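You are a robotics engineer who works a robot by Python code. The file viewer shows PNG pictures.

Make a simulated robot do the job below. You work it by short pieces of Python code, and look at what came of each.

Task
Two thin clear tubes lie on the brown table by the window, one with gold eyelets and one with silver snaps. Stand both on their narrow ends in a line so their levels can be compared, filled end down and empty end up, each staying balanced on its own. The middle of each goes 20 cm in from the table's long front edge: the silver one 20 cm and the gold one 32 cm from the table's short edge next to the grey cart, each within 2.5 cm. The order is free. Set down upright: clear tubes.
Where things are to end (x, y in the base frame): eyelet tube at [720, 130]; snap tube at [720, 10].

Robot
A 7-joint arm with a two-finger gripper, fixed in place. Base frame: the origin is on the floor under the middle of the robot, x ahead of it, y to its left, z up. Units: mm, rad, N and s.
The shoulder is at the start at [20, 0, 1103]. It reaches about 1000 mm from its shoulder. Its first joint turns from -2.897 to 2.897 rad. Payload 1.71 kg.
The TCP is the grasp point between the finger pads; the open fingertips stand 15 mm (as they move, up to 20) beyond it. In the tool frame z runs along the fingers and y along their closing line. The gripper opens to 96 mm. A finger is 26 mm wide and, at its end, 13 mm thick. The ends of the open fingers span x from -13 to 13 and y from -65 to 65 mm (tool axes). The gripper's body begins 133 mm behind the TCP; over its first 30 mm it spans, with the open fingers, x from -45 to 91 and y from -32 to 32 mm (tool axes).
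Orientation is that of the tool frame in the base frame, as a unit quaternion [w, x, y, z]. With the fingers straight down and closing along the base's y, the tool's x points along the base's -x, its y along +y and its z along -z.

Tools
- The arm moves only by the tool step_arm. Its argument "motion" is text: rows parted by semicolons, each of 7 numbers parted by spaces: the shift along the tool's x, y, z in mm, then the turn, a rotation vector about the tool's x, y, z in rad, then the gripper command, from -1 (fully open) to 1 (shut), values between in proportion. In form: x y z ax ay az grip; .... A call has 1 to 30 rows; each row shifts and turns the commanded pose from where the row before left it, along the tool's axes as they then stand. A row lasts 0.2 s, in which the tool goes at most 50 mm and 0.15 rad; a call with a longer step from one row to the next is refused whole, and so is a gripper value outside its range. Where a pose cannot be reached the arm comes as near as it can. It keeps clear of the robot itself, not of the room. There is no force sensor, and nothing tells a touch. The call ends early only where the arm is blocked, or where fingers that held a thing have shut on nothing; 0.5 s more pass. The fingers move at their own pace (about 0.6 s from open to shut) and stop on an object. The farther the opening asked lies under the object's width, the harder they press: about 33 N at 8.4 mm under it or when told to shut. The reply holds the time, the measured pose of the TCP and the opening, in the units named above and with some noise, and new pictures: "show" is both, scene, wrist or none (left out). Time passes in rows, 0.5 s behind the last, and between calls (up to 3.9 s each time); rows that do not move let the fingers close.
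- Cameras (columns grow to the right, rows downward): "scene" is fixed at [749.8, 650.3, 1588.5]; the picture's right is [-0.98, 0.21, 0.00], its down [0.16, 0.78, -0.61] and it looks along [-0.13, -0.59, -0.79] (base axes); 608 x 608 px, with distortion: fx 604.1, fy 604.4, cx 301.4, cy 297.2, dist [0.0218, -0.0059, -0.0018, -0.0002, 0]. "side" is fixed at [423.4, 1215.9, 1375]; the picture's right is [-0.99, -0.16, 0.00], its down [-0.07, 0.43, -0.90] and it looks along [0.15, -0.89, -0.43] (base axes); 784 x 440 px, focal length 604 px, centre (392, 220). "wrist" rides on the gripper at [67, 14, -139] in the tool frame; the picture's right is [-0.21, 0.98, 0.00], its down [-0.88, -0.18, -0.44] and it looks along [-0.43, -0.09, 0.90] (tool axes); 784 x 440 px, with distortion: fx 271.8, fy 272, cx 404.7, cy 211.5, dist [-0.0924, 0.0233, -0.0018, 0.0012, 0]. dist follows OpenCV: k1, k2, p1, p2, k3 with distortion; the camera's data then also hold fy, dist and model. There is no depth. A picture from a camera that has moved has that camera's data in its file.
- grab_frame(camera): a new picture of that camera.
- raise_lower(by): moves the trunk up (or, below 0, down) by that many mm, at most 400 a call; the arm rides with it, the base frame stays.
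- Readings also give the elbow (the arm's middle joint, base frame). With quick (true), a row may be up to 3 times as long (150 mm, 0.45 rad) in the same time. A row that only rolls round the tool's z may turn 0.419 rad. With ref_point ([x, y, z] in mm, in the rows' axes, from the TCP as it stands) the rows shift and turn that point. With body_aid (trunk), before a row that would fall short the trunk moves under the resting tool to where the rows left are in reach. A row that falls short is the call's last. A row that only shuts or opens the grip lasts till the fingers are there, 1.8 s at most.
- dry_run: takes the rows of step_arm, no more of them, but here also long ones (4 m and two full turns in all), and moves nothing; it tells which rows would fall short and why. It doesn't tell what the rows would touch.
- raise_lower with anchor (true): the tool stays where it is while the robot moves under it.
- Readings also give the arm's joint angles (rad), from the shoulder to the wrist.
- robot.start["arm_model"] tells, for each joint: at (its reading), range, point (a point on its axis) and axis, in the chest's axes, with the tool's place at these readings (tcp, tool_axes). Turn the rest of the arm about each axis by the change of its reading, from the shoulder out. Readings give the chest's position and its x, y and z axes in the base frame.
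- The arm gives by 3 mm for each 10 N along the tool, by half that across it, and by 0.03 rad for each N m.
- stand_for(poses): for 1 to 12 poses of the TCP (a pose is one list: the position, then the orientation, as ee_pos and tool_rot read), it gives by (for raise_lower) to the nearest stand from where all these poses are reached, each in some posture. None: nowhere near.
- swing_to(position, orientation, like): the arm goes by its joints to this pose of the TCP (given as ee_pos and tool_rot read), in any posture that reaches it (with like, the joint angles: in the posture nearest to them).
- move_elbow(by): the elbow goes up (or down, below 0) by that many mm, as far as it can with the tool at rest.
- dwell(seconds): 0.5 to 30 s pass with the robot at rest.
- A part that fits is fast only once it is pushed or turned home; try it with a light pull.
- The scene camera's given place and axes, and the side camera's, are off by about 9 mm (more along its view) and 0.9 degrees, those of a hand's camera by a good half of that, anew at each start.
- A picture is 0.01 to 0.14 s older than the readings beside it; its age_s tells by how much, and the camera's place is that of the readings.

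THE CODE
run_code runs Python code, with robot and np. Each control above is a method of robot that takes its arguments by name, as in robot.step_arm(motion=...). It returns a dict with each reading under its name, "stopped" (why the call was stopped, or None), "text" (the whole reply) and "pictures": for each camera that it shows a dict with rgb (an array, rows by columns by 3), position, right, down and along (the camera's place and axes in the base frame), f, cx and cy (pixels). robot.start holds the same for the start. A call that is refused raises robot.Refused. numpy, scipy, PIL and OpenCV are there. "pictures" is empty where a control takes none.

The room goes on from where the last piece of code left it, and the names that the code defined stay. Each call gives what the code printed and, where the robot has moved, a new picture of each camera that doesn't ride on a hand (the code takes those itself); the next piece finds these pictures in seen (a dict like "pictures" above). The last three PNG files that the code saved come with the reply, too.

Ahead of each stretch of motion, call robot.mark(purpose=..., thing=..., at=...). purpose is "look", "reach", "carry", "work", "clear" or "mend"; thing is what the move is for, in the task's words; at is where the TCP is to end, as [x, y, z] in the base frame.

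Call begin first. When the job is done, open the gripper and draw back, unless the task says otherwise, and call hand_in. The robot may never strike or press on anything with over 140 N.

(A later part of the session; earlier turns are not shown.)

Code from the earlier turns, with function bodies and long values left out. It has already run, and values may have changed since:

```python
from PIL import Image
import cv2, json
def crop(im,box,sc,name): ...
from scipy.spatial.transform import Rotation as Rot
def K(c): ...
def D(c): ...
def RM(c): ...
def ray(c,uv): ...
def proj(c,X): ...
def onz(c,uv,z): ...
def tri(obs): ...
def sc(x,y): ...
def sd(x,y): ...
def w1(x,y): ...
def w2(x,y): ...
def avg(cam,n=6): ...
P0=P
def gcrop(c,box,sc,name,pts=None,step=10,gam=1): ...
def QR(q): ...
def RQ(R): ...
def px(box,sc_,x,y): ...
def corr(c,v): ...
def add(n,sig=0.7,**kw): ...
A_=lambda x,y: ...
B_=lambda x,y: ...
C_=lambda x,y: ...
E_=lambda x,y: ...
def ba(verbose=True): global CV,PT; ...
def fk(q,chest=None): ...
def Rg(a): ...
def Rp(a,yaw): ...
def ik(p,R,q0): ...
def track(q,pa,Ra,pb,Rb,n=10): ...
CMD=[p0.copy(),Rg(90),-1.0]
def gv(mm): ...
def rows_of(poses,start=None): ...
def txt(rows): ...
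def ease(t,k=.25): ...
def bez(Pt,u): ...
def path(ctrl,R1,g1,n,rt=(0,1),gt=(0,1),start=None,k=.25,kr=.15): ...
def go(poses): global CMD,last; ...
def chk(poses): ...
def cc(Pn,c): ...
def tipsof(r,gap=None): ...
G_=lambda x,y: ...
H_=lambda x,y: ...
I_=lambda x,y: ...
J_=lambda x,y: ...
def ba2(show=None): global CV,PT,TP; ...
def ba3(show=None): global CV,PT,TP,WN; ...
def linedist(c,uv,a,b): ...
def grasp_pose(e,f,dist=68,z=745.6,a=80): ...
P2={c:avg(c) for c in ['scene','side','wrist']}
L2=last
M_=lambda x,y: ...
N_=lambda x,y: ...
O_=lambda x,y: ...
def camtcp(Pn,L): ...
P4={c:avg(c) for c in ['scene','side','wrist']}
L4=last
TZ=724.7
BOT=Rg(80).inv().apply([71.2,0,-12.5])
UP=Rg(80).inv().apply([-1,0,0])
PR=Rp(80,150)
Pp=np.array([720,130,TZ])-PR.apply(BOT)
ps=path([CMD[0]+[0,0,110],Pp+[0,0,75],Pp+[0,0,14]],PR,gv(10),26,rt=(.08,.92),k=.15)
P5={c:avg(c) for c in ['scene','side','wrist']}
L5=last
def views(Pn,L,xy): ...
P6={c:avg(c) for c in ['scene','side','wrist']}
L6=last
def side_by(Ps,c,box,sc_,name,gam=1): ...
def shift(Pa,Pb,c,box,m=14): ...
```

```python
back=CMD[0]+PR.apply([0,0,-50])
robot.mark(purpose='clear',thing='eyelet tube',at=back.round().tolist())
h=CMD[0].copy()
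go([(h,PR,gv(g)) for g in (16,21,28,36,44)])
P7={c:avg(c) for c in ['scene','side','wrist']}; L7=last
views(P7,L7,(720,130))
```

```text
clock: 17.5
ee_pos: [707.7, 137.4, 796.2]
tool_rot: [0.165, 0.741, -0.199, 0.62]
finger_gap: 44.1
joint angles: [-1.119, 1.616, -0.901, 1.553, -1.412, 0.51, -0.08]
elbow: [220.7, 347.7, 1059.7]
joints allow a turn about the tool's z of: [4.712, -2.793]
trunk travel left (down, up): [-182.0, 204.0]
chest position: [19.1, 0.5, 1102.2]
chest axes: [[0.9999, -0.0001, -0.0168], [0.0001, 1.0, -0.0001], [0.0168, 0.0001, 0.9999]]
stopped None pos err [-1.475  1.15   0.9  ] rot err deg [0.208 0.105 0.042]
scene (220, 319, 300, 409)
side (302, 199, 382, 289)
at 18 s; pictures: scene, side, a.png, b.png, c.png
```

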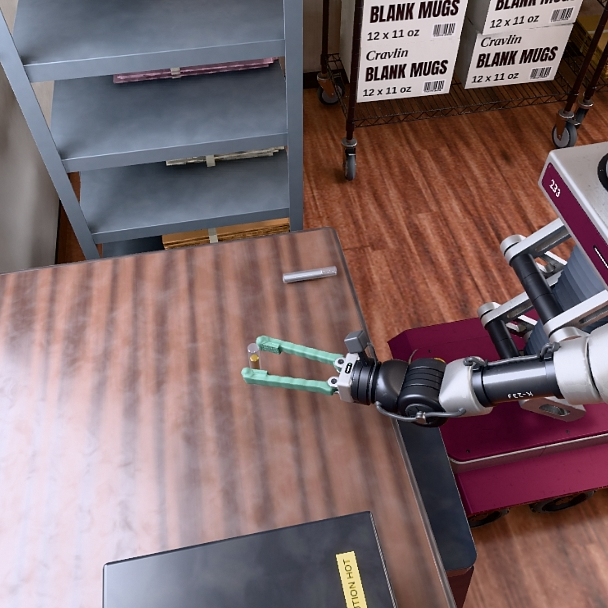

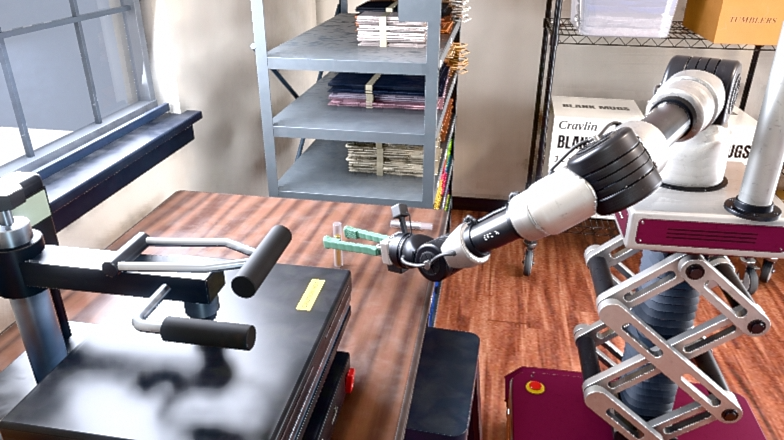

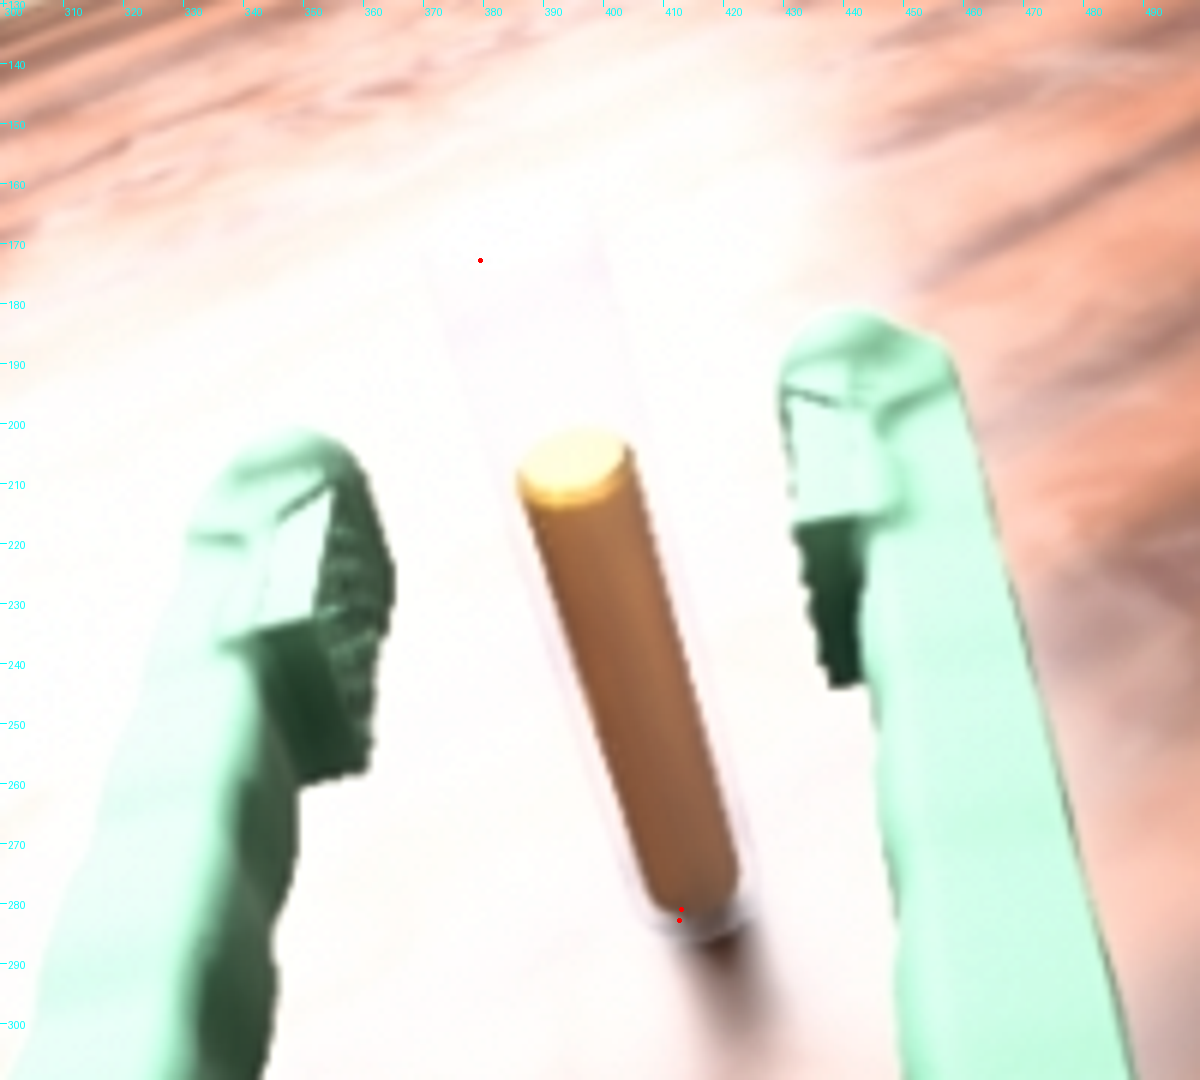

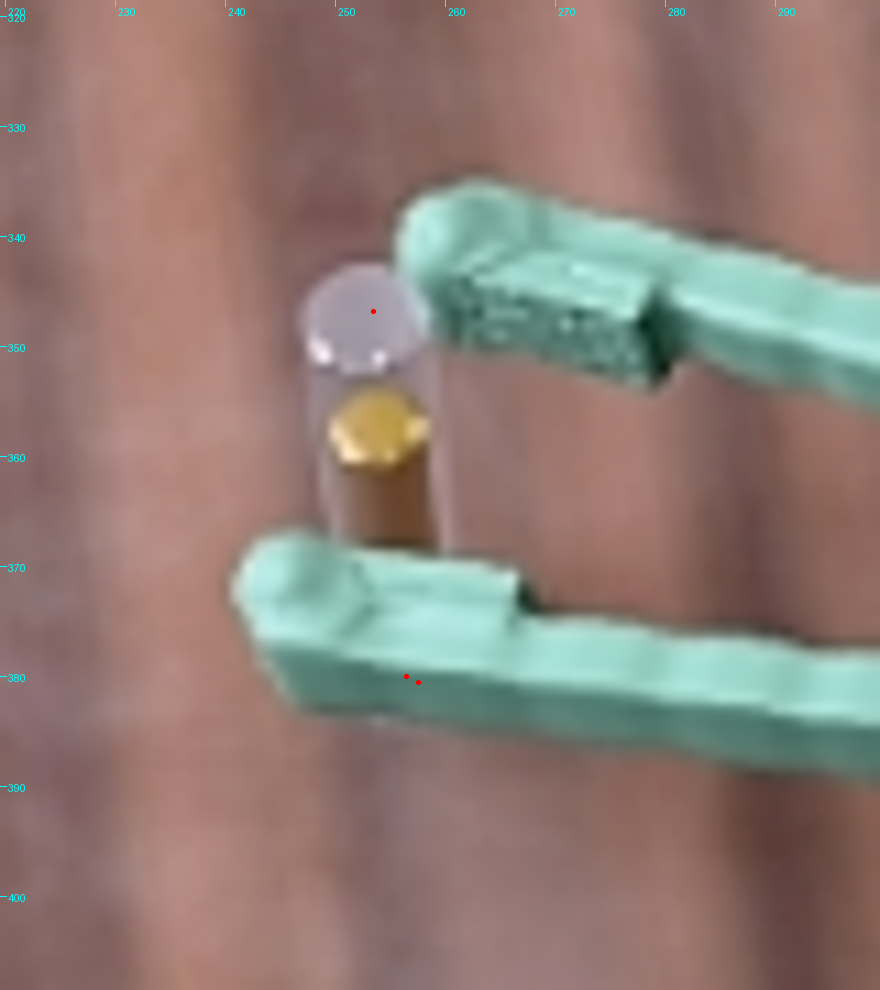

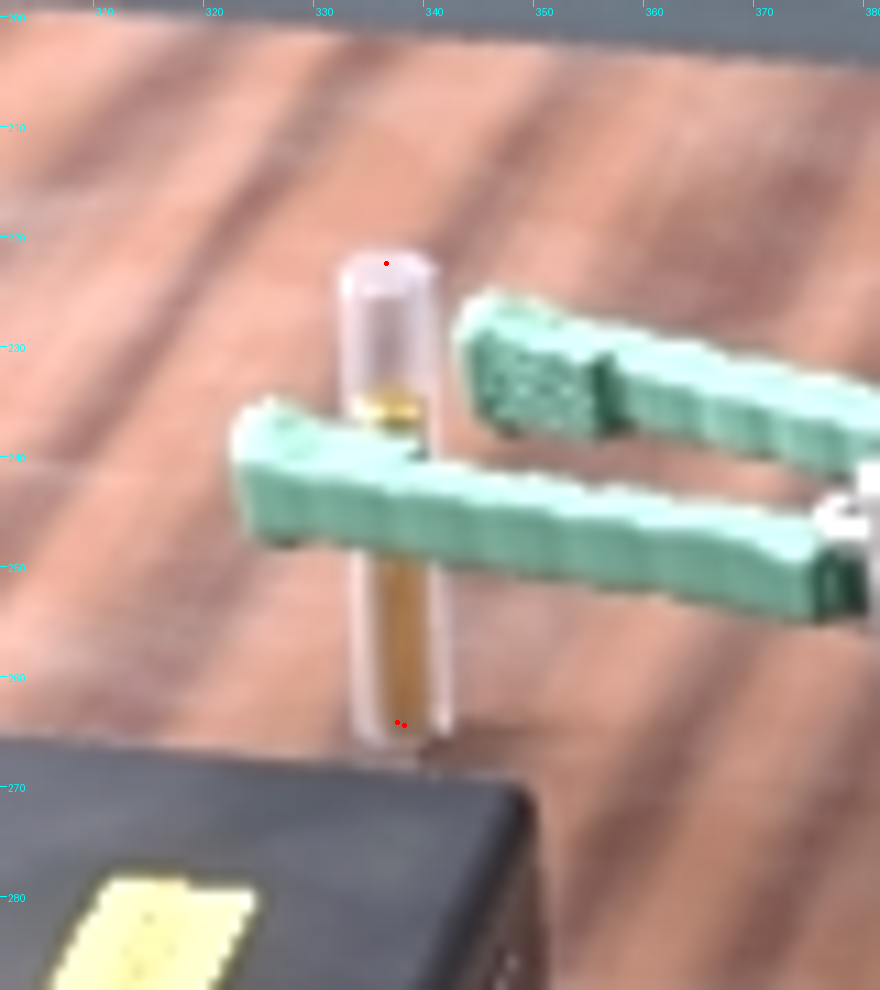

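```python
cs_=cc(P7,'scene'); 
print('silver unchanged',np.abs(P7['scene']['rgb'][260:290,275:345].astype(int)-P0['scene']['rgb'][260:290,275:345]).mean())
print('cart shelf corner',tri([(cs_,(289,208)),(cc(P0,'side'),(423,191))]))
SE=PT['se']+[0,.7,2]; SF=PT['sf']+[0,.9,2]
Sp,SR=grasp_pose(SE.copy(),SF.copy(),dist=69,z=746.6); print(Sp,np.degrees((SR*Rg(80).inv()).as_rotvec()))
back=CMD[0]+PR.apply([4,0,-45])
ps1=path([back],PR,gv(44),4,k=.35)
pre=Sp-SR.apply([0,0,26])
ps2=path([back+[-70,25,30],pre+[-8,10,95],pre],SR,gv(44),25,rt=(0,.9),k=.15,start=list(ps1[-1]))
chk(ps1+ps2)
hand=np.array([[x,y,z] for x in(-13,13) for y in(-37,-22,22,37) for z in np.linspace(-130,20,16)]+[[x,y,z] for x in(-50,0,50,91) for y in(-55,0,55) for z in(-133,-170,-210,-257,-310)])
def clear_of(ps,xy):
    out=[]
    for p,R,g in ps:
        W=p+R.apply(hand); d=np.hypot(np.maximum(np.hypot(W[:,0]-xy[0],W[:,1]-xy[1])-9,0),np.maximum(W[:,2]-TZ-100,0)); out.append((round(d.min()),round(W[:,2].min()-TZ),round(W[:,1].min()),round(W[:,1].max())))
    return out
print(clear_of(ps1+ps2,(720,130)))
q=np.array(L7['joint angles'])
for p,R,g in ps2[::2]:
    q,e=ik(p,R,q); print(p.round(),'wrist',(p+R.apply([0,0,-257])).round(),q.round(2))
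```

```text
silver unchanged 0.9077777777777778
cart shelf corner (array([ 588.884, -250.205,  741.597]), [array([ 3.2, -2.5]), array([-2.8,  1.4])])
[567.635 -71.824 746.6  ] [ 0.     0.    -0.269]
29 rows max 17.608761658998215 0.14518978398950527
every row is in reach
[(13, 46, 96, 344), (16, 50, 104, 352), (27, 55, 112, 360), (32, 56, 115, 363), (32, 57, 115, 367), (33, 58, 116, 378), (35, 61, 116, 393), (38, 66, 115, 408), (39, 66, 112, 416), (42, 67, 107, 417), (44, 67, 100, 410), (50, 68, 93, 397), (61, 69, 84, 377), (75, 70, 72, 355), (93, 70, 51, 339), (110, 71, 31, 317), (128, 72, 11, 291), (147, 72, -9, 260), (163, 72, -27, 226), (171, 71, -45, 189), (176, 70, -60, 150), (183, 66, -78, 109), (192, 62, -94, 67), (197, 57, -107, 30), (202, 49, -117, 3), (205, 40, -122, -12), (207, 32, -126, -15), (207, 27, -127, -16), (207, 26, -127, -16)]
[670. 158. 808.] wrist [453. 288. 853.] [-1.16  1.57 -0.85  1.59 -1.36  0.55 -0.14]
[660. 160. 812.] wrist [457. 308. 868.] [-1.12  1.49 -0.77  1.55 -1.21  0.63 -0.21]
[642. 153. 820.] wrist [468. 326. 897.] [-1.06  1.39 -0.67  1.52 -1.03  0.72 -0.23]
[625. 136. 827.] wrist [483. 322. 932.] [-1.    1.29 -0.61  1.53 -0.88  0.76 -0.19]
[610. 111. 833.] wrist [499. 299. 969.] [-0.92  1.19 -0.57  1.57 -0.75  0.74 -0.12]
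[597.  81. 836.] wrist [ 514.  257. 1004.] [-0.83  1.1  -0.53  1.63 -0.63  0.69 -0.06]
[585.  48. 836.] wrist [ 527.  201. 1034.] [-0.71  1.   -0.49  1.7  -0.52  0.61 -0.02]
[576.  14. 833.] wrist [ 534.  136. 1056.] [-0.55  0.92 -0.42  1.76 -0.4   0.51 -0.01]
[569. -17. 826.] wrist [ 534.   65. 1067.] [-0.35  0.86 -0.31  1.81 -0.27  0.42 -0.02]
[564. -43. 814.] wrist [ 529.   -4. 1066.] [-0.1   0.82 -0.14  1.85 -0.14  0.34 -0.06]
[562. -62. 797.] wrist [ 520.  -55. 1050.] [ 0.12  0.84  0.01  1.86 -0.06  0.27 -0.09]
[563. -71. 779.] wrist [ 518.  -70. 1032.] [ 0.18  0.88  0.05  1.86 -0.05  0.23 -0.1 ]
[563. -72. 772.] wrist [ 518.  -72. 1025.] [ 0.18  0.9   0.05  1.85 -0.05  0.22 -0.1 ]
at 18 s; pictures: scene, side
```

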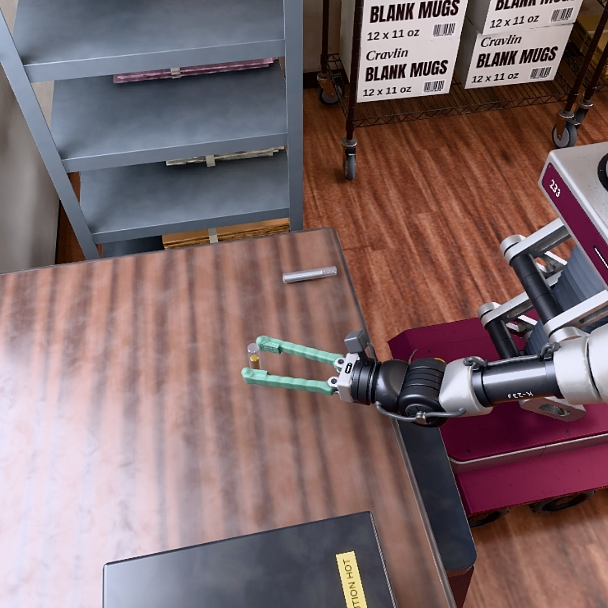

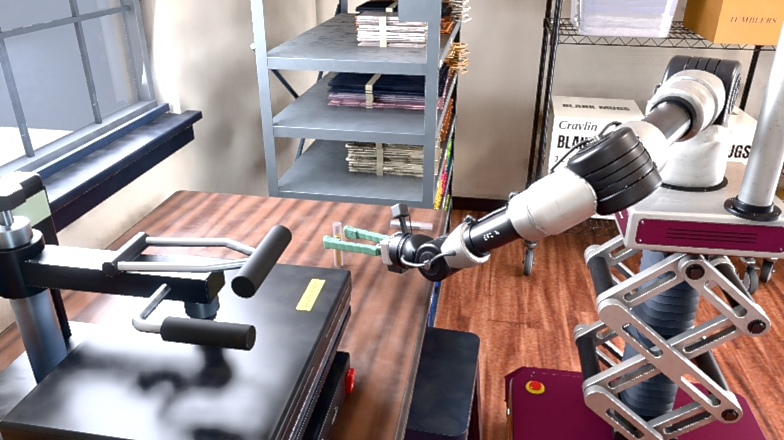

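```python
robot.mark(purpose='clear',thing='eyelet tube',at=back.round().tolist())
go(ps1)
robot.mark(purpose='reach',thing='snap tube',at=Sp.round().tolist())
go(ps2)
P8={c:avg(c) for c in ['scene','side','wrist']}; L8=last
sp=[PT[n] for n in['se','sl','sf']]
def sviews(Pn):
    gcrop(Pn['wrist'],(300,130,500,310),6,'a.png',proj(cc(Pn,'wrist'),sp),gam=2)
    gcrop(Pn['scene'],(265,220,355,300),11,'b.png',proj(cc(Pn,'scene'),sp))
    gcrop(Pn['side'],(375,185,455,245),11,'c.png',proj(cc(Pn,'side'),sp))
sviews(P8); print(camtcp(P8,L8),CMD[0])
```

```text
clock: 18.6
ee_pos: [670.2, 159.4, 805.4]
tool_rot: [0.165, 0.741, -0.199, 0.62]
finger_gap: 44.1
joint angles: [-1.211, 1.571, -0.873, 1.649, -1.391, 0.532, -0.077]
elbow: [188.5, 367.3, 1080.3]
joints allow a turn about the tool's z of: [4.712, -2.793]
trunk travel left (down, up): [-182.0, 204.0]
chest position: [18.9, 0.5, 1102.2]
chest axes: [[0.9999, -0.0001, -0.0165], [0.0, 1.0, -0.0001], [0.0165, 0.0001, 0.9999]]
stopped None pos err [-1.197  1.339 -1.653] rot err deg [0.208 0.105 0.042]
clock: 24.1
ee_pos: [561.6, -72.0, 771.2]
tool_rot: [0.084, 0.002, 0.996, 0.002]
finger_gap: 44.1
joint angles: [0.19, 0.86, 0.052, 1.918, -0.031, 0.18, -0.124]
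elbow: [341.3, -60.3, 1334.3]
joints allow a turn about the tool's z of: [4.189, -3.84]
trunk travel left (down, up): [-182.0, 204.0]
chest position: [19.0, 0.4, 1102.2]
chest axes: [[0.9999, 0.0, -0.0167], [0.0, 1.0, 0.0], [0.0167, 0.0, 0.9999]]
stopped None pos err [-1.52  -0.197 -1.005] rot err deg [0.249 0.358 0.061]
[560.333 -72.681 771.029] [563.12  -71.803 772.205]
at 24 s; pictures: scene, side, a.png, b.png, c.png
```

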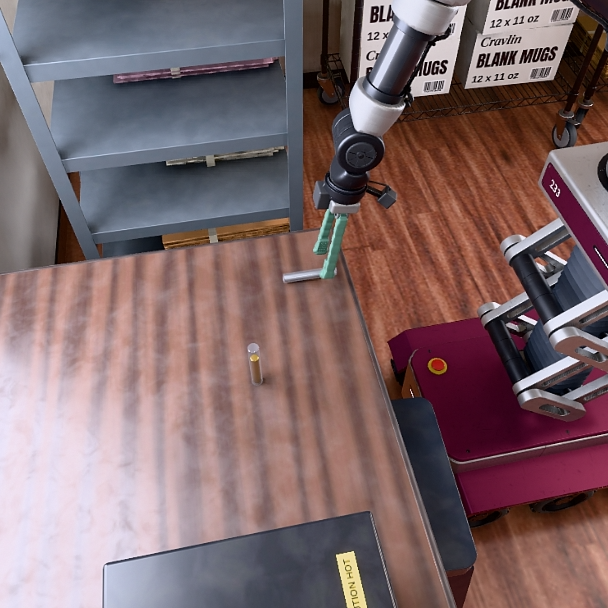

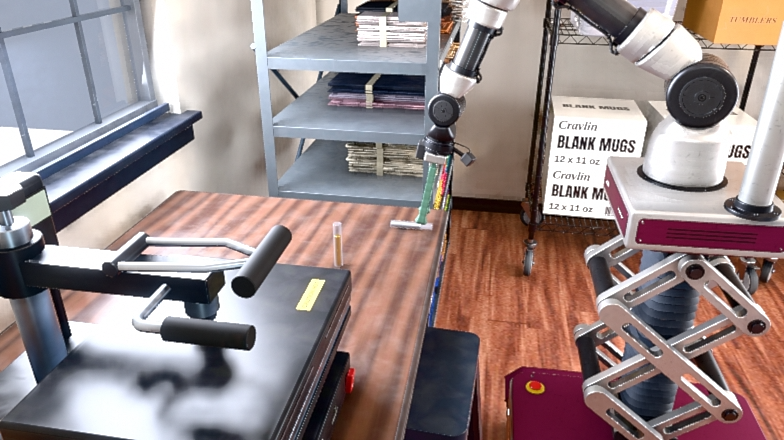

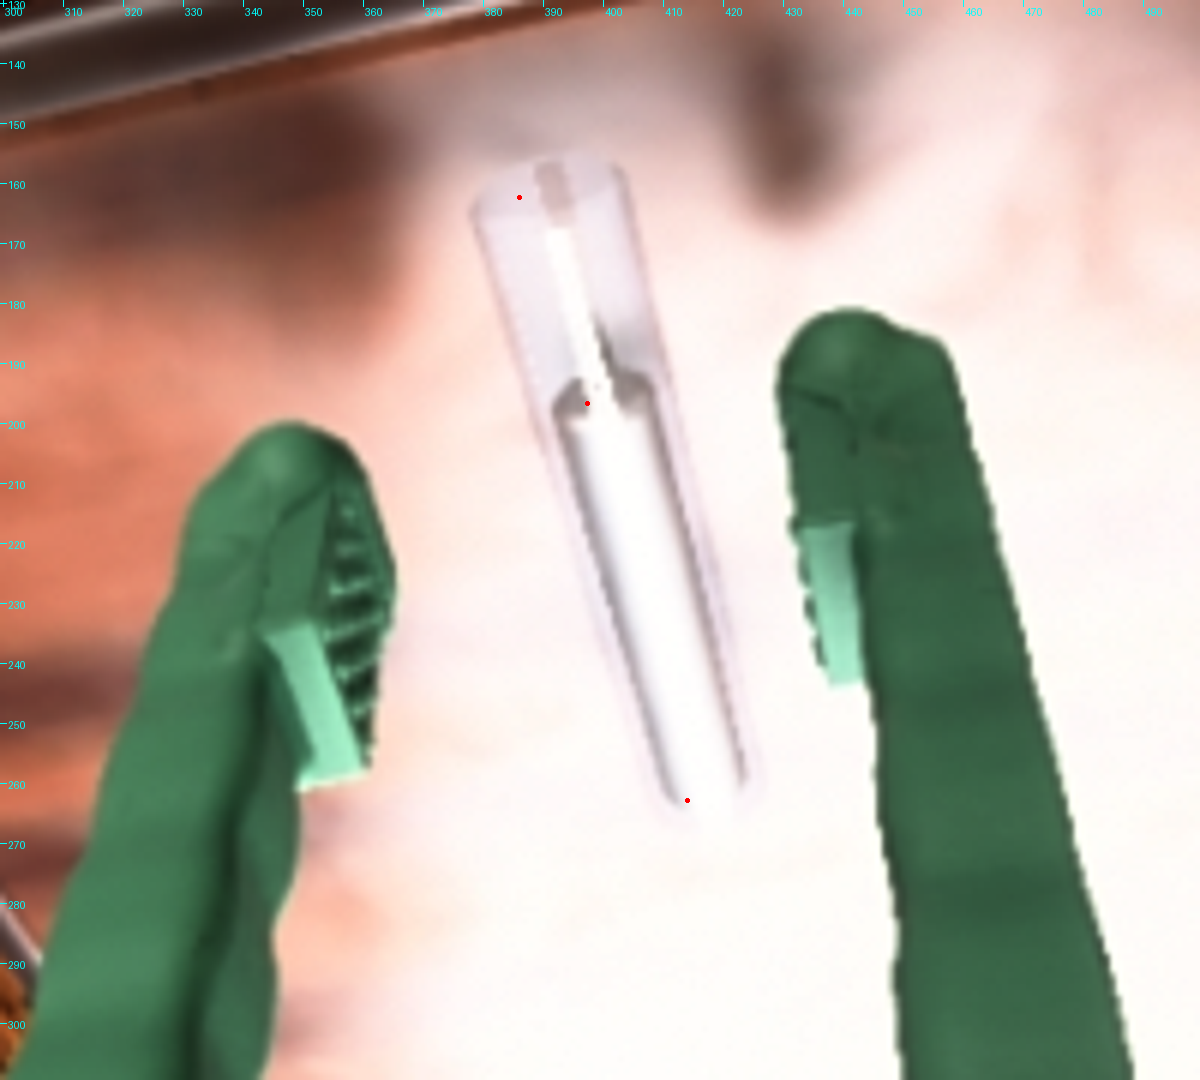

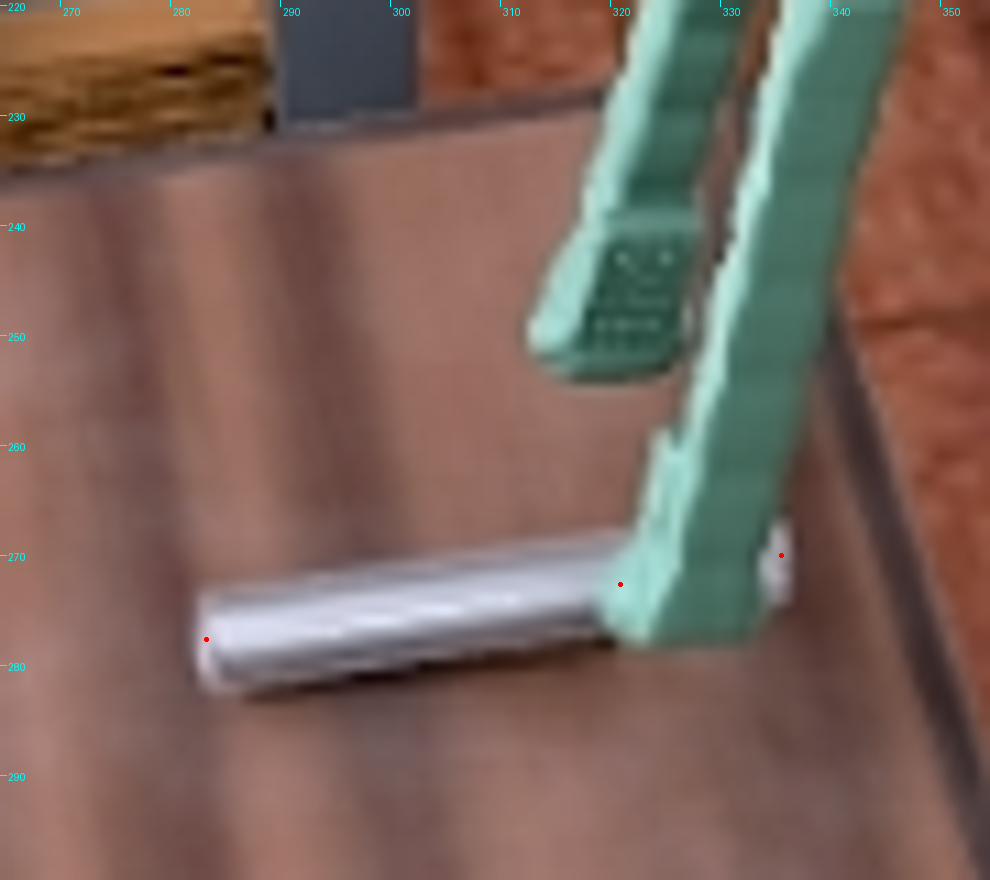

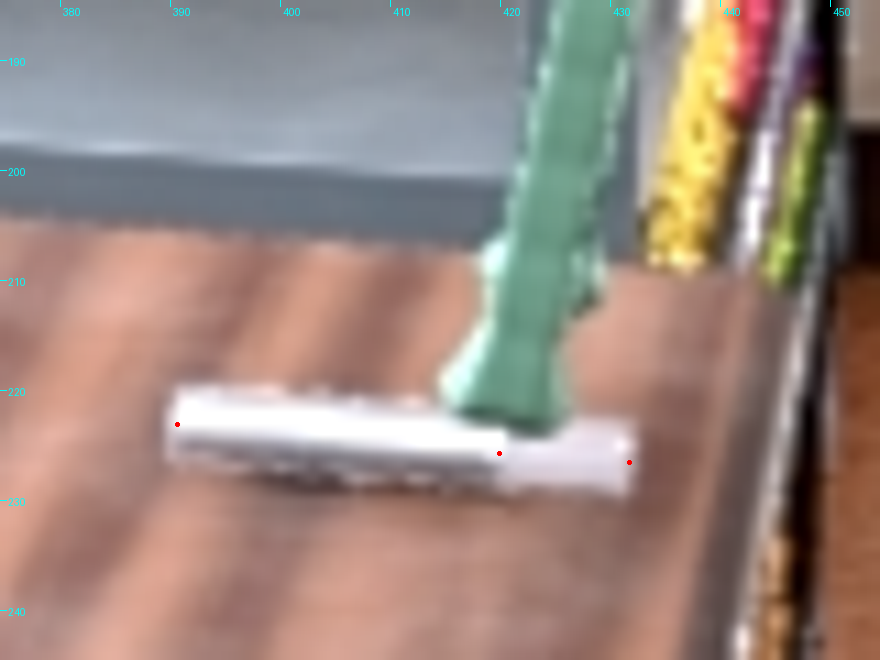

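```python
def intool(Pn,L,uvs,z):
    p=camtcp(Pn,L);R=QR(L['tool_rot']); return np.array([Rg(80).apply(R.inv().apply(onz(cc(Pn,'wrist'),u,z)-p)) for u in uvs])
print(intool(P4,L4,[M_(510,250),M_(577,479),M_(697,892)],733.7))
print(intool(P2,L2,[M_(498,173),M_(557,390),M_(663,789)],733.7))
print(intool(P8,L8,[M_(548,188),M_(603,396),M_(707,790)],733.7))
a,b=[onz(cc(P8,'wrist'),u,733.7) for u in(M_(548,188),M_(707,790))]
print([linedist(cc(P8,'wrist'),u,a,b) for u in(M_(503,310),M_(654,290))])
a,b=[onz(cc(P4,'wrist'),u,733.7) for u in(M_(510,250),M_(697,892))]
print([linedist(cc(P4,'wrist'),u,a,b) for u in(M_(440,335),M_(617,290))])
```

```text
[[-28.369   1.481 -12.704]
 [ -0.472   1.629 -12.687]
 [ 68.251   1.786 -12.645]]
[[-26.882  -1.218 -35.095]
 [  1.603  -1.519 -35.093]
 [ 70.752  -2.692 -35.088]]
[[-22.332   3.591 -37.485]
 [  5.645   3.497 -37.309]
 [ 75.265   3.196 -36.872]]
[np.float64(-8.57786039892019), np.float64(8.859879327418584)]
[np.float64(-8.926312582906663), np.float64(9.04001907457172)]
at 24 s; pictures: none, as the robot has not moved
```

```python
S2=CMD[0]+[6.2,2.0,-24.1]; SR2=Rot.from_euler('z',-.35,degrees=True)*SR
go(path([S2],SR2,gv(31),5,k=.35))
P9={c:avg(c) for c in ['scene','side','wrist']}; L9=last
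sviews(P9); print(camtcp(P9,L9),CMD[0])
```

```text
clock: 25.4
ee_pos: [568.0, -69.7, 747.3]
tool_rot: [0.085, 0.007, 0.996, 0.001]
finger_gap: 31.2
joint angles: [0.175, 0.922, 0.042, 1.883, -0.028, 0.15, -0.112]
elbow: [359.2, -59.5, 1315.0]
joints allow a turn about the tool's z of: [4.189, -4.014]
trunk travel left (down, up): [-182.0, 204.0]
chest position: [19.0, 0.3, 1102.2]
chest axes: [[0.9999, 0.0, -0.0167], [0.0, 1.0, 0.0001], [0.0167, -0.0001, 0.9999]]
stopped None pos err [-1.32   0.103 -0.805] rot err deg [ 0.185  0.243 -0.17 ]
[566.435 -70.033 747.021] [569.32  -69.803 748.105]
at 25 s; pictures: scene, side, a.png, b.png, c.png
```

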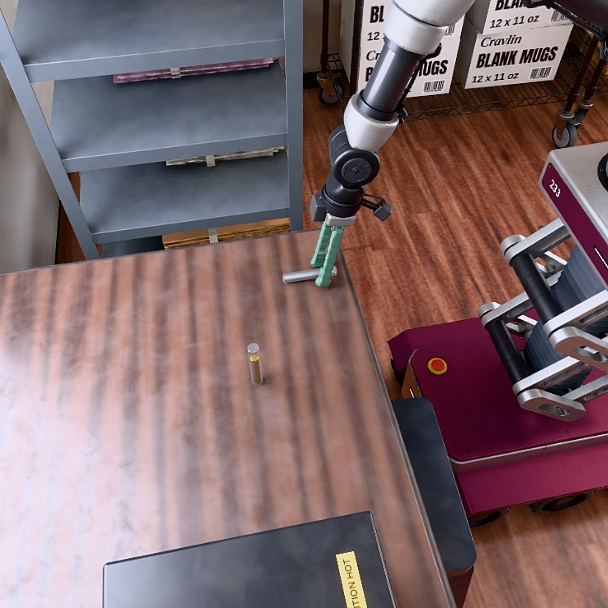

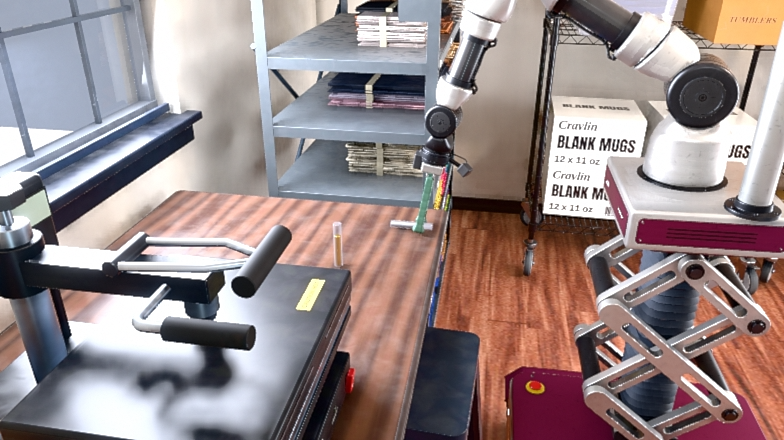

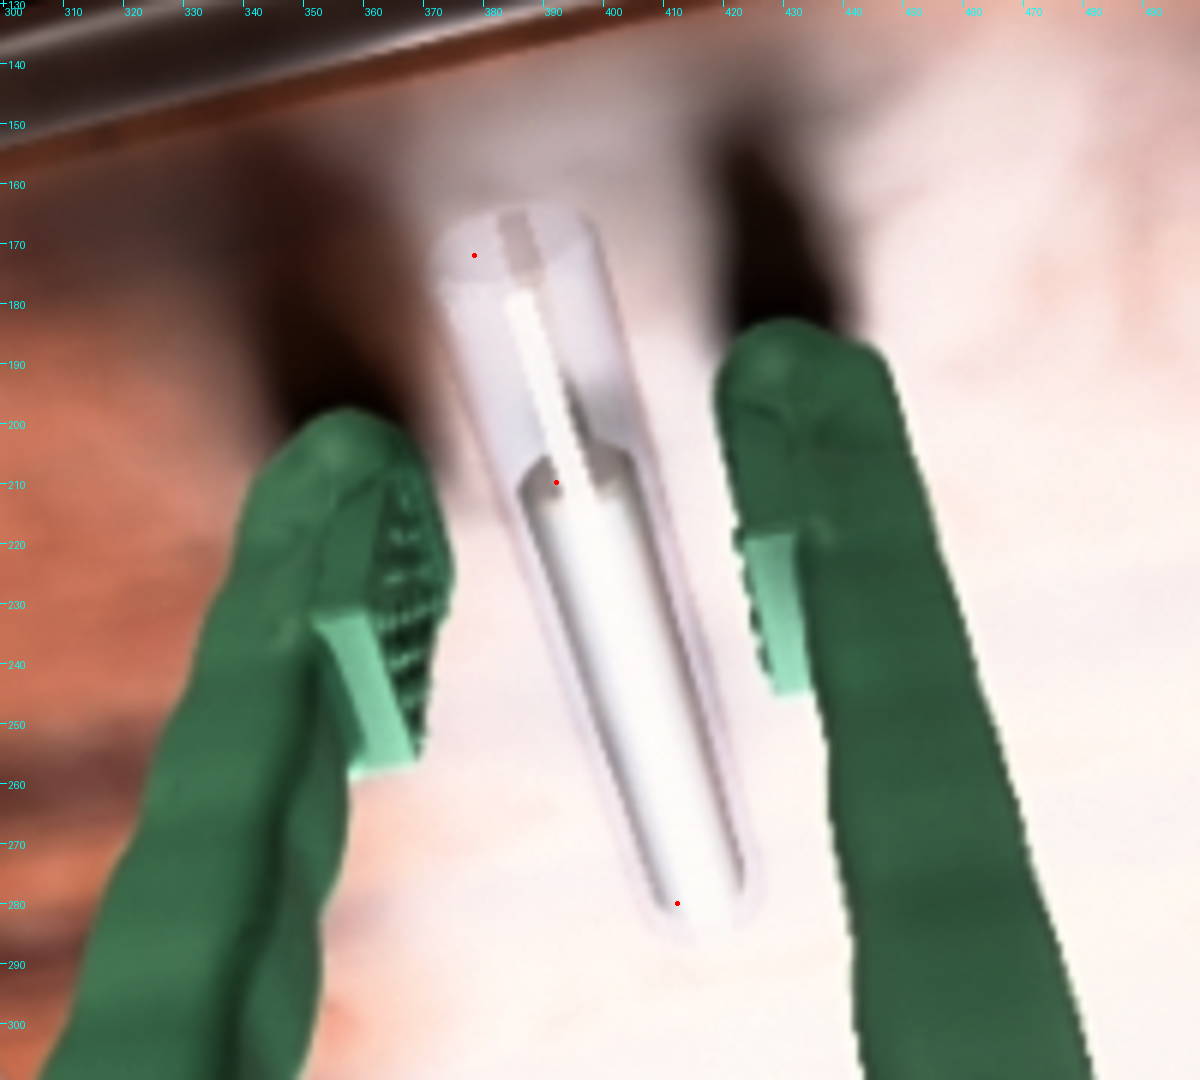

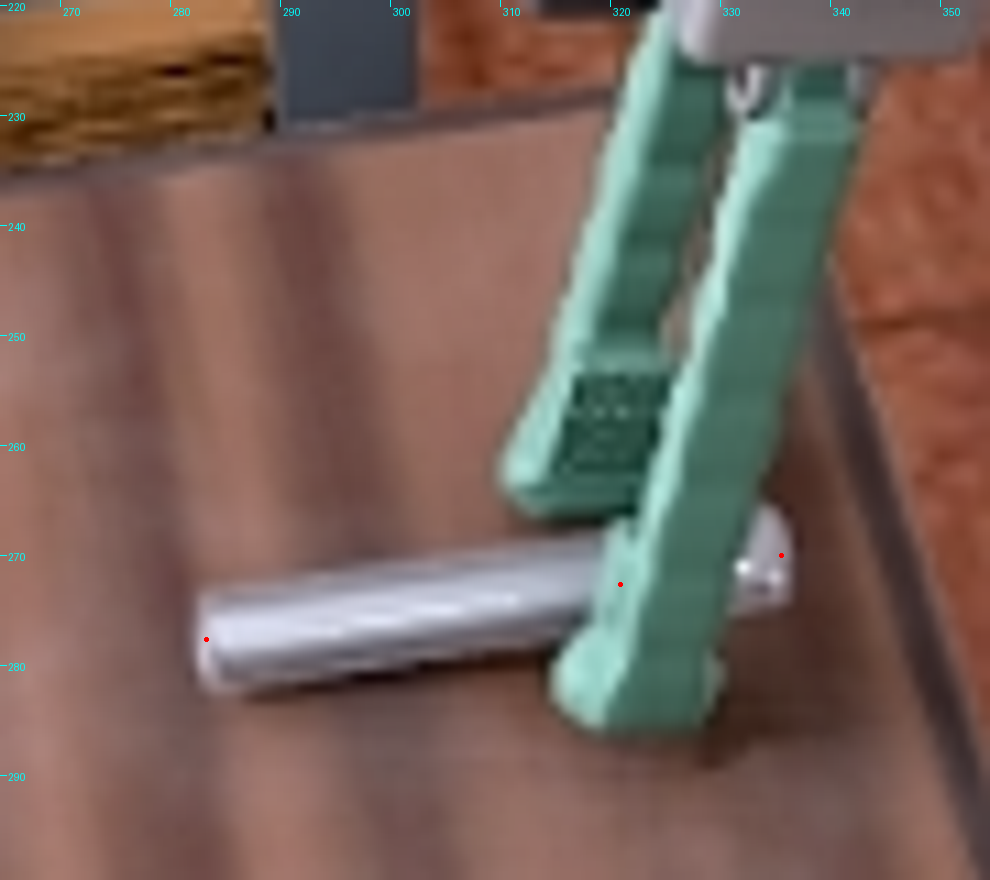

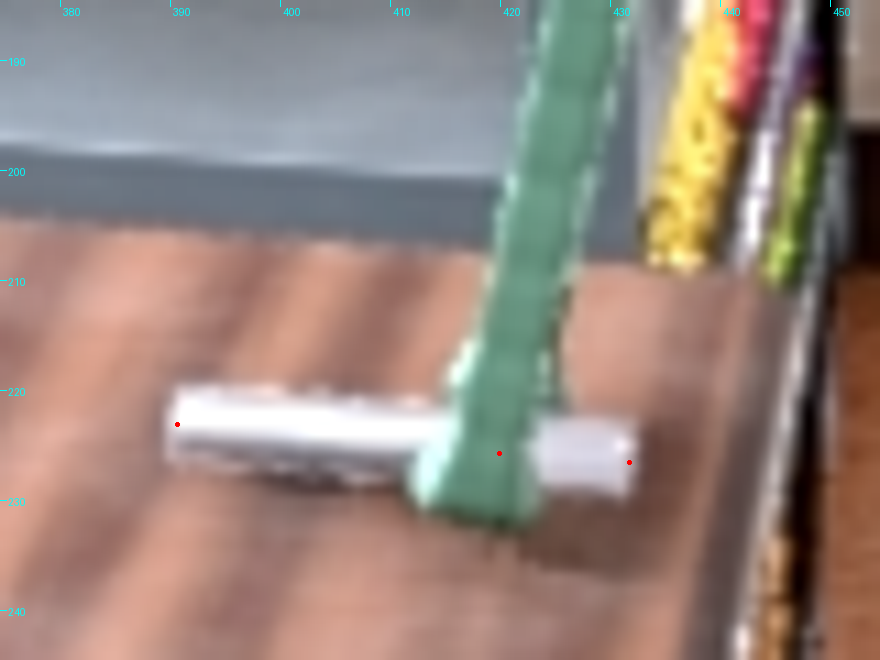

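```python
h=CMD[0]+[0,0,-.4]
go([(h,SR2,gv(24)),(h,SR2,gv(10))])
P10={c:avg(c) for c in ['scene','side','wrist']}; L10=last
sviews(P10); print(camtcp(P10,L10),CMD[0])
PR2=Rp(80,150); Pp2=np.array([720,10,TZ])-PR2.apply(BOT); print(Pp2)
ps=path([CMD[0]+[0,0,110],Pp2+[0,0,75],Pp2+[0,0,14]],PR2,gv(10),27,rt=(.07,.93),k=.15)
chk(ps); print(clear_of(ps,(720,130)))
for p,R,g in ps[::2]: print(p.round(),'bot',(p+R.apply(BOT)).round(),'wrist',(p+R.apply([0,0,-257])).round())
```

```text
clock: 26.3
ee_pos: [567.9, -69.7, 747.1]
tool_rot: [0.084, 0.007, 0.996, 0.003]
finger_gap: 18.2
joint angles: [0.175, 0.922, 0.042, 1.881, -0.028, 0.154, -0.112]
elbow: [359.2, -59.5, 1315.0]
joints allow a turn about the tool's z of: [4.189, -4.014]
trunk travel left (down, up): [-182.0, 204.0]
chest position: [19.0, 0.4, 1102.1]
chest axes: [[0.9999, 0.0, -0.0167], [0.0, 1.0, 0.0], [0.0167, 0.0, 0.9999]]
stopped None pos err [-1.42   0.103 -0.605] rot err deg [ 0.414  0.356 -0.15 ]
[567.492 -70.198 746.587] [569.32  -69.803 747.705]
[709.175  16.25  795.9  ]
27 rows max 12.386978678248795 0.14090291555887446
every row is in reach
[(193, 3, -125, -13), (194, 8, -125, -13), (195, 16, -123, -9), (192, 25, -121, 6), (185, 35, -118, 31), (176, 43, -112, 62), (168, 50, -104, 93), (161, 57, -99, 122), (155, 62, -94, 149), (149, 66, -87, 173), (145, 70, -80, 194), (137, 73, -71, 212), (128, 76, -62, 225), (120, 79, -52, 235), (110, 81, -42, 240), (98, 82, -41, 254), (88, 84, -40, 265), (80, 85, -39, 271), (75, 85, -37, 272), (68, 85, -36, 269), (62, 85, -34, 260), (58, 78, -31, 246), (58, 72, -29, 233), (58, 67, -28, 224), (58, 63, -27, 221), (58, 60, -27, 221), (58, 59, -27, 221)]
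[569. -70. 749.] bot [641. -71. 737.] wrist [ 525.  -69. 1003.]
[570. -69. 763.] bot [641. -69. 750.] wrist [ 527.  -65. 1016.]
[576. -66. 786.] bot [646. -59. 770.] wrist [ 539.  -37. 1038.]
[586. -59. 806.] bot [653. -43. 784.] wrist [ 552.   11. 1051.]
[600. -51. 822.] bot [662. -26. 793.] wrist [ 561.   59. 1051.]
[617. -41. 834.] bot [671. -11. 796.] wrist [ 565.  103. 1040.]
[635. -30. 842.] bot [681.   1. 795.] wrist [ 562.  140. 1020.]
[653. -18. 846.] bot [690.  11. 791.] wrist [554. 166. 994.]
[670.  -8. 846.] bot [699.  17. 784.] wrist [542. 181. 964.]
[686.   2. 842.] bot [707.  19. 775.] wrist [526. 182. 932.]
[698.   9. 835.] bot [713.  17. 765.] wrist [509. 171. 900.]
[706.  14. 824.] bot [718.  12. 753.] wrist [495. 152. 873.]
[709.  16. 814.] bot [720.  10. 743.] wrist [490. 143. 858.]
[709.  16. 810.] bot [720.  10. 739.] wrist [490. 143. 855.]
at 26 s; pictures: scene, side, a.png, b.png, c.png
```

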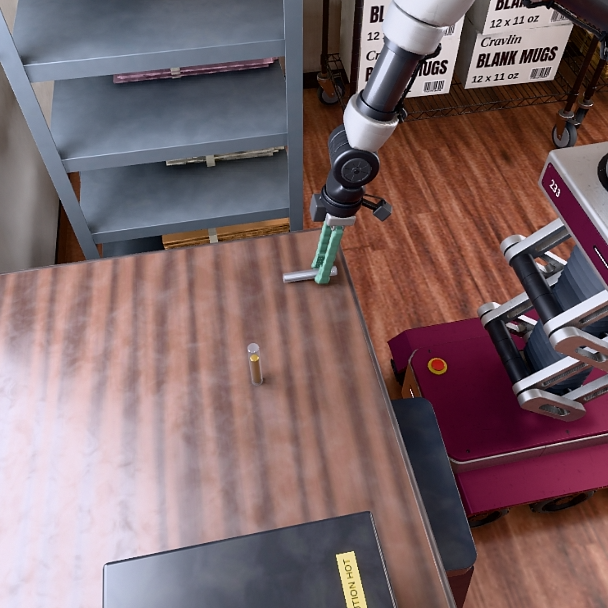

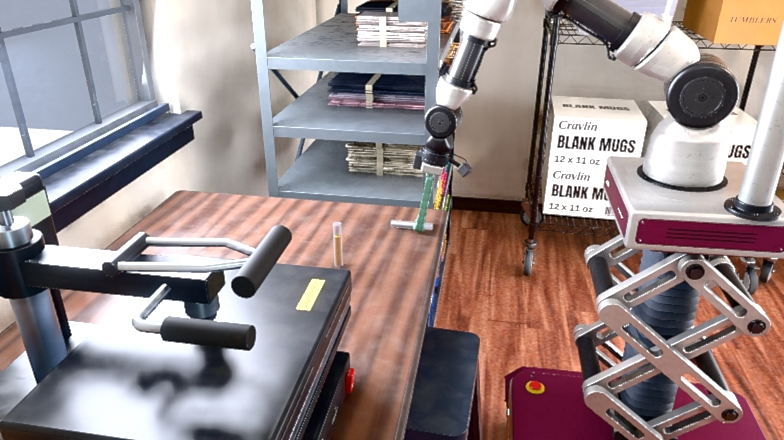

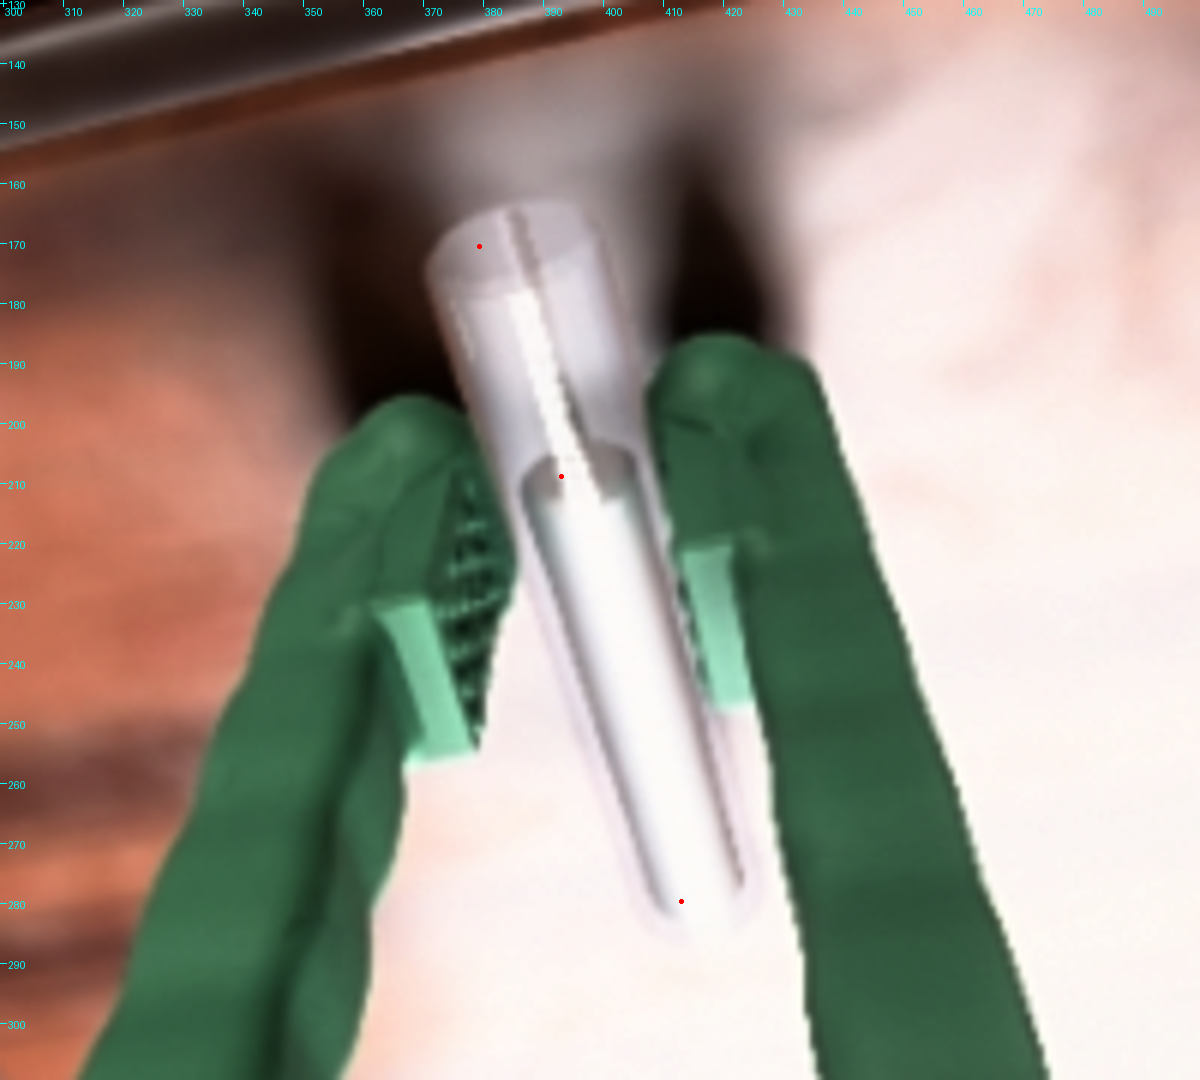

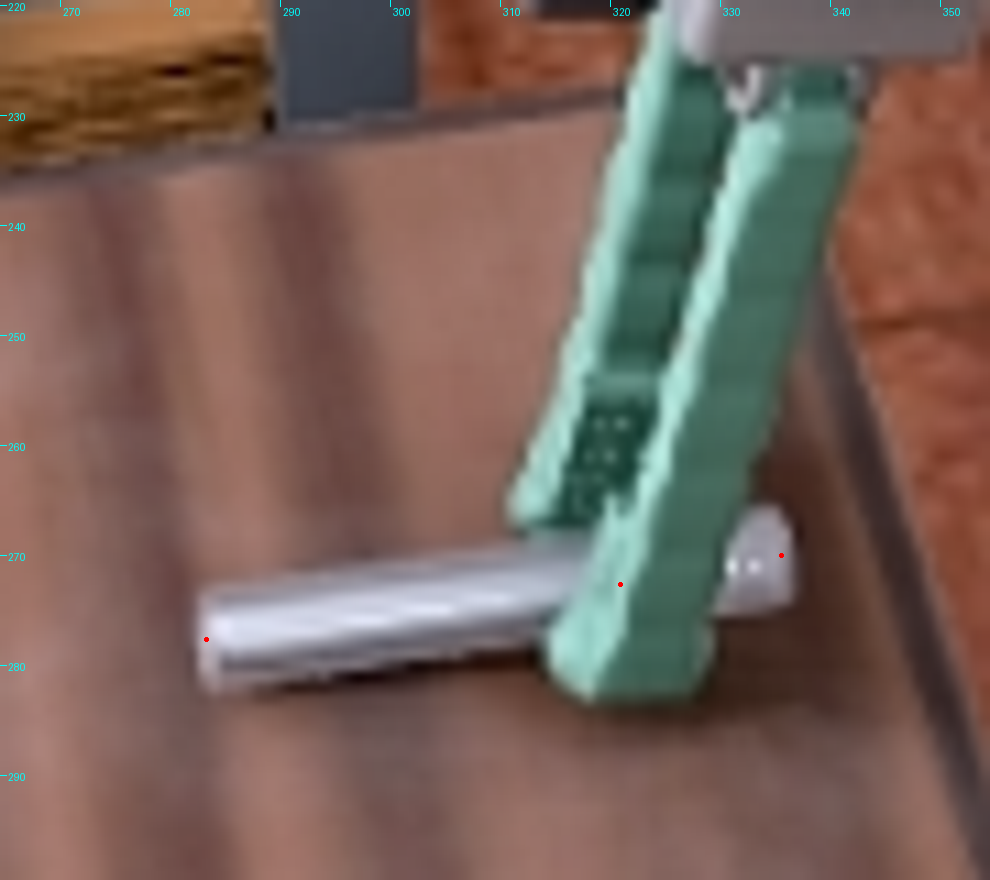

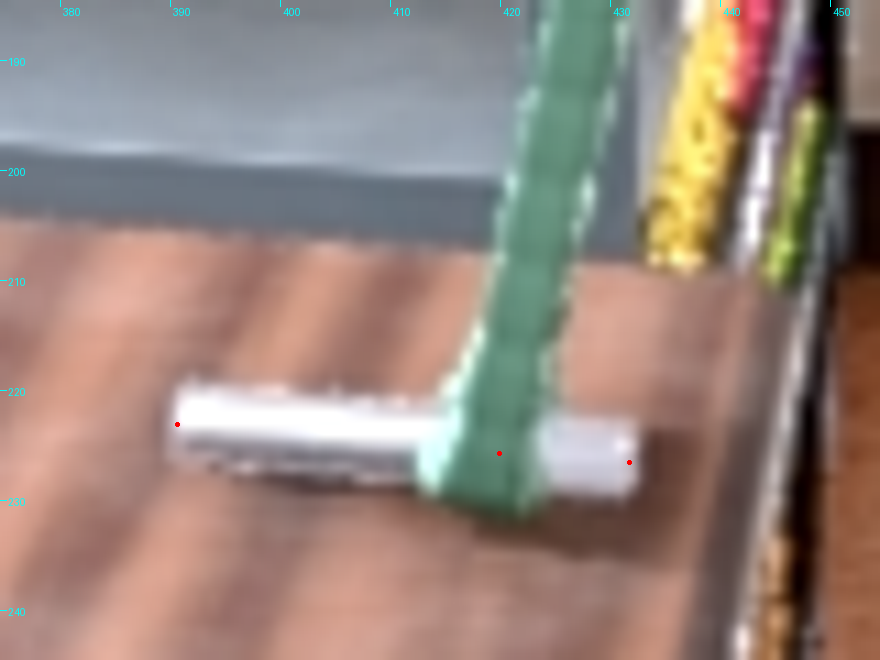

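```python
CMD[0]=CMD[0]+[-.8,0,-.5]
ps=path([CMD[0]+[0,0,110],Pp2+[0,0,75],Pp2+[0,0,14]],PR2,gv(10),27,rt=(.07,.93),k=.15)
robot.mark(purpose='carry',thing='snap tube',at=Pp2.round().tolist())
go(ps)
P11={c:avg(c) for c in ['scene','side','wrist']}; L11=last
print(camtcp(P11,L11),CMD[0],P11['wrist']['position']-P5['wrist']['position'],P11['wrist']['along']-P5['wrist']['along'])
views(P11,L11,(720,10))
```

```text
clock: 32.7
ee_pos: [708.8, 16.3, 809.0]
tool_rot: [0.165, 0.741, -0.202, 0.618]
finger_gap: 18.2
joint angles: [-0.895, 1.499, -0.784, 1.756, -2.033, 0.684, 0.396]
elbow: [294.4, 296.2, 1104.8]
joints allow a turn about the tool's z of: [3.665, -4.712]
trunk travel left (down, up): [-182.0, 204.0]
chest position: [19.3, 0.4, 1102.8]
chest axes: [[0.9999, 0.0, -0.0168], [0.0, 1.0, 0.0], [0.0168, 0.0, 0.9999]]
stopped None pos err [-0.375  0.05  -0.9  ] rot err deg [ 0.467  0.218 -0.25 ]
[708.314  14.67  810.878] [709.175  16.25  809.9  ] [   0.  -121.4    0.4] [-0.002  0.001 -0.003]
scene (209, 260, 289, 350)
side (315, 174, 395, 264)
at 33 s; pictures: scene, side, a.png, b.png, c.png
```

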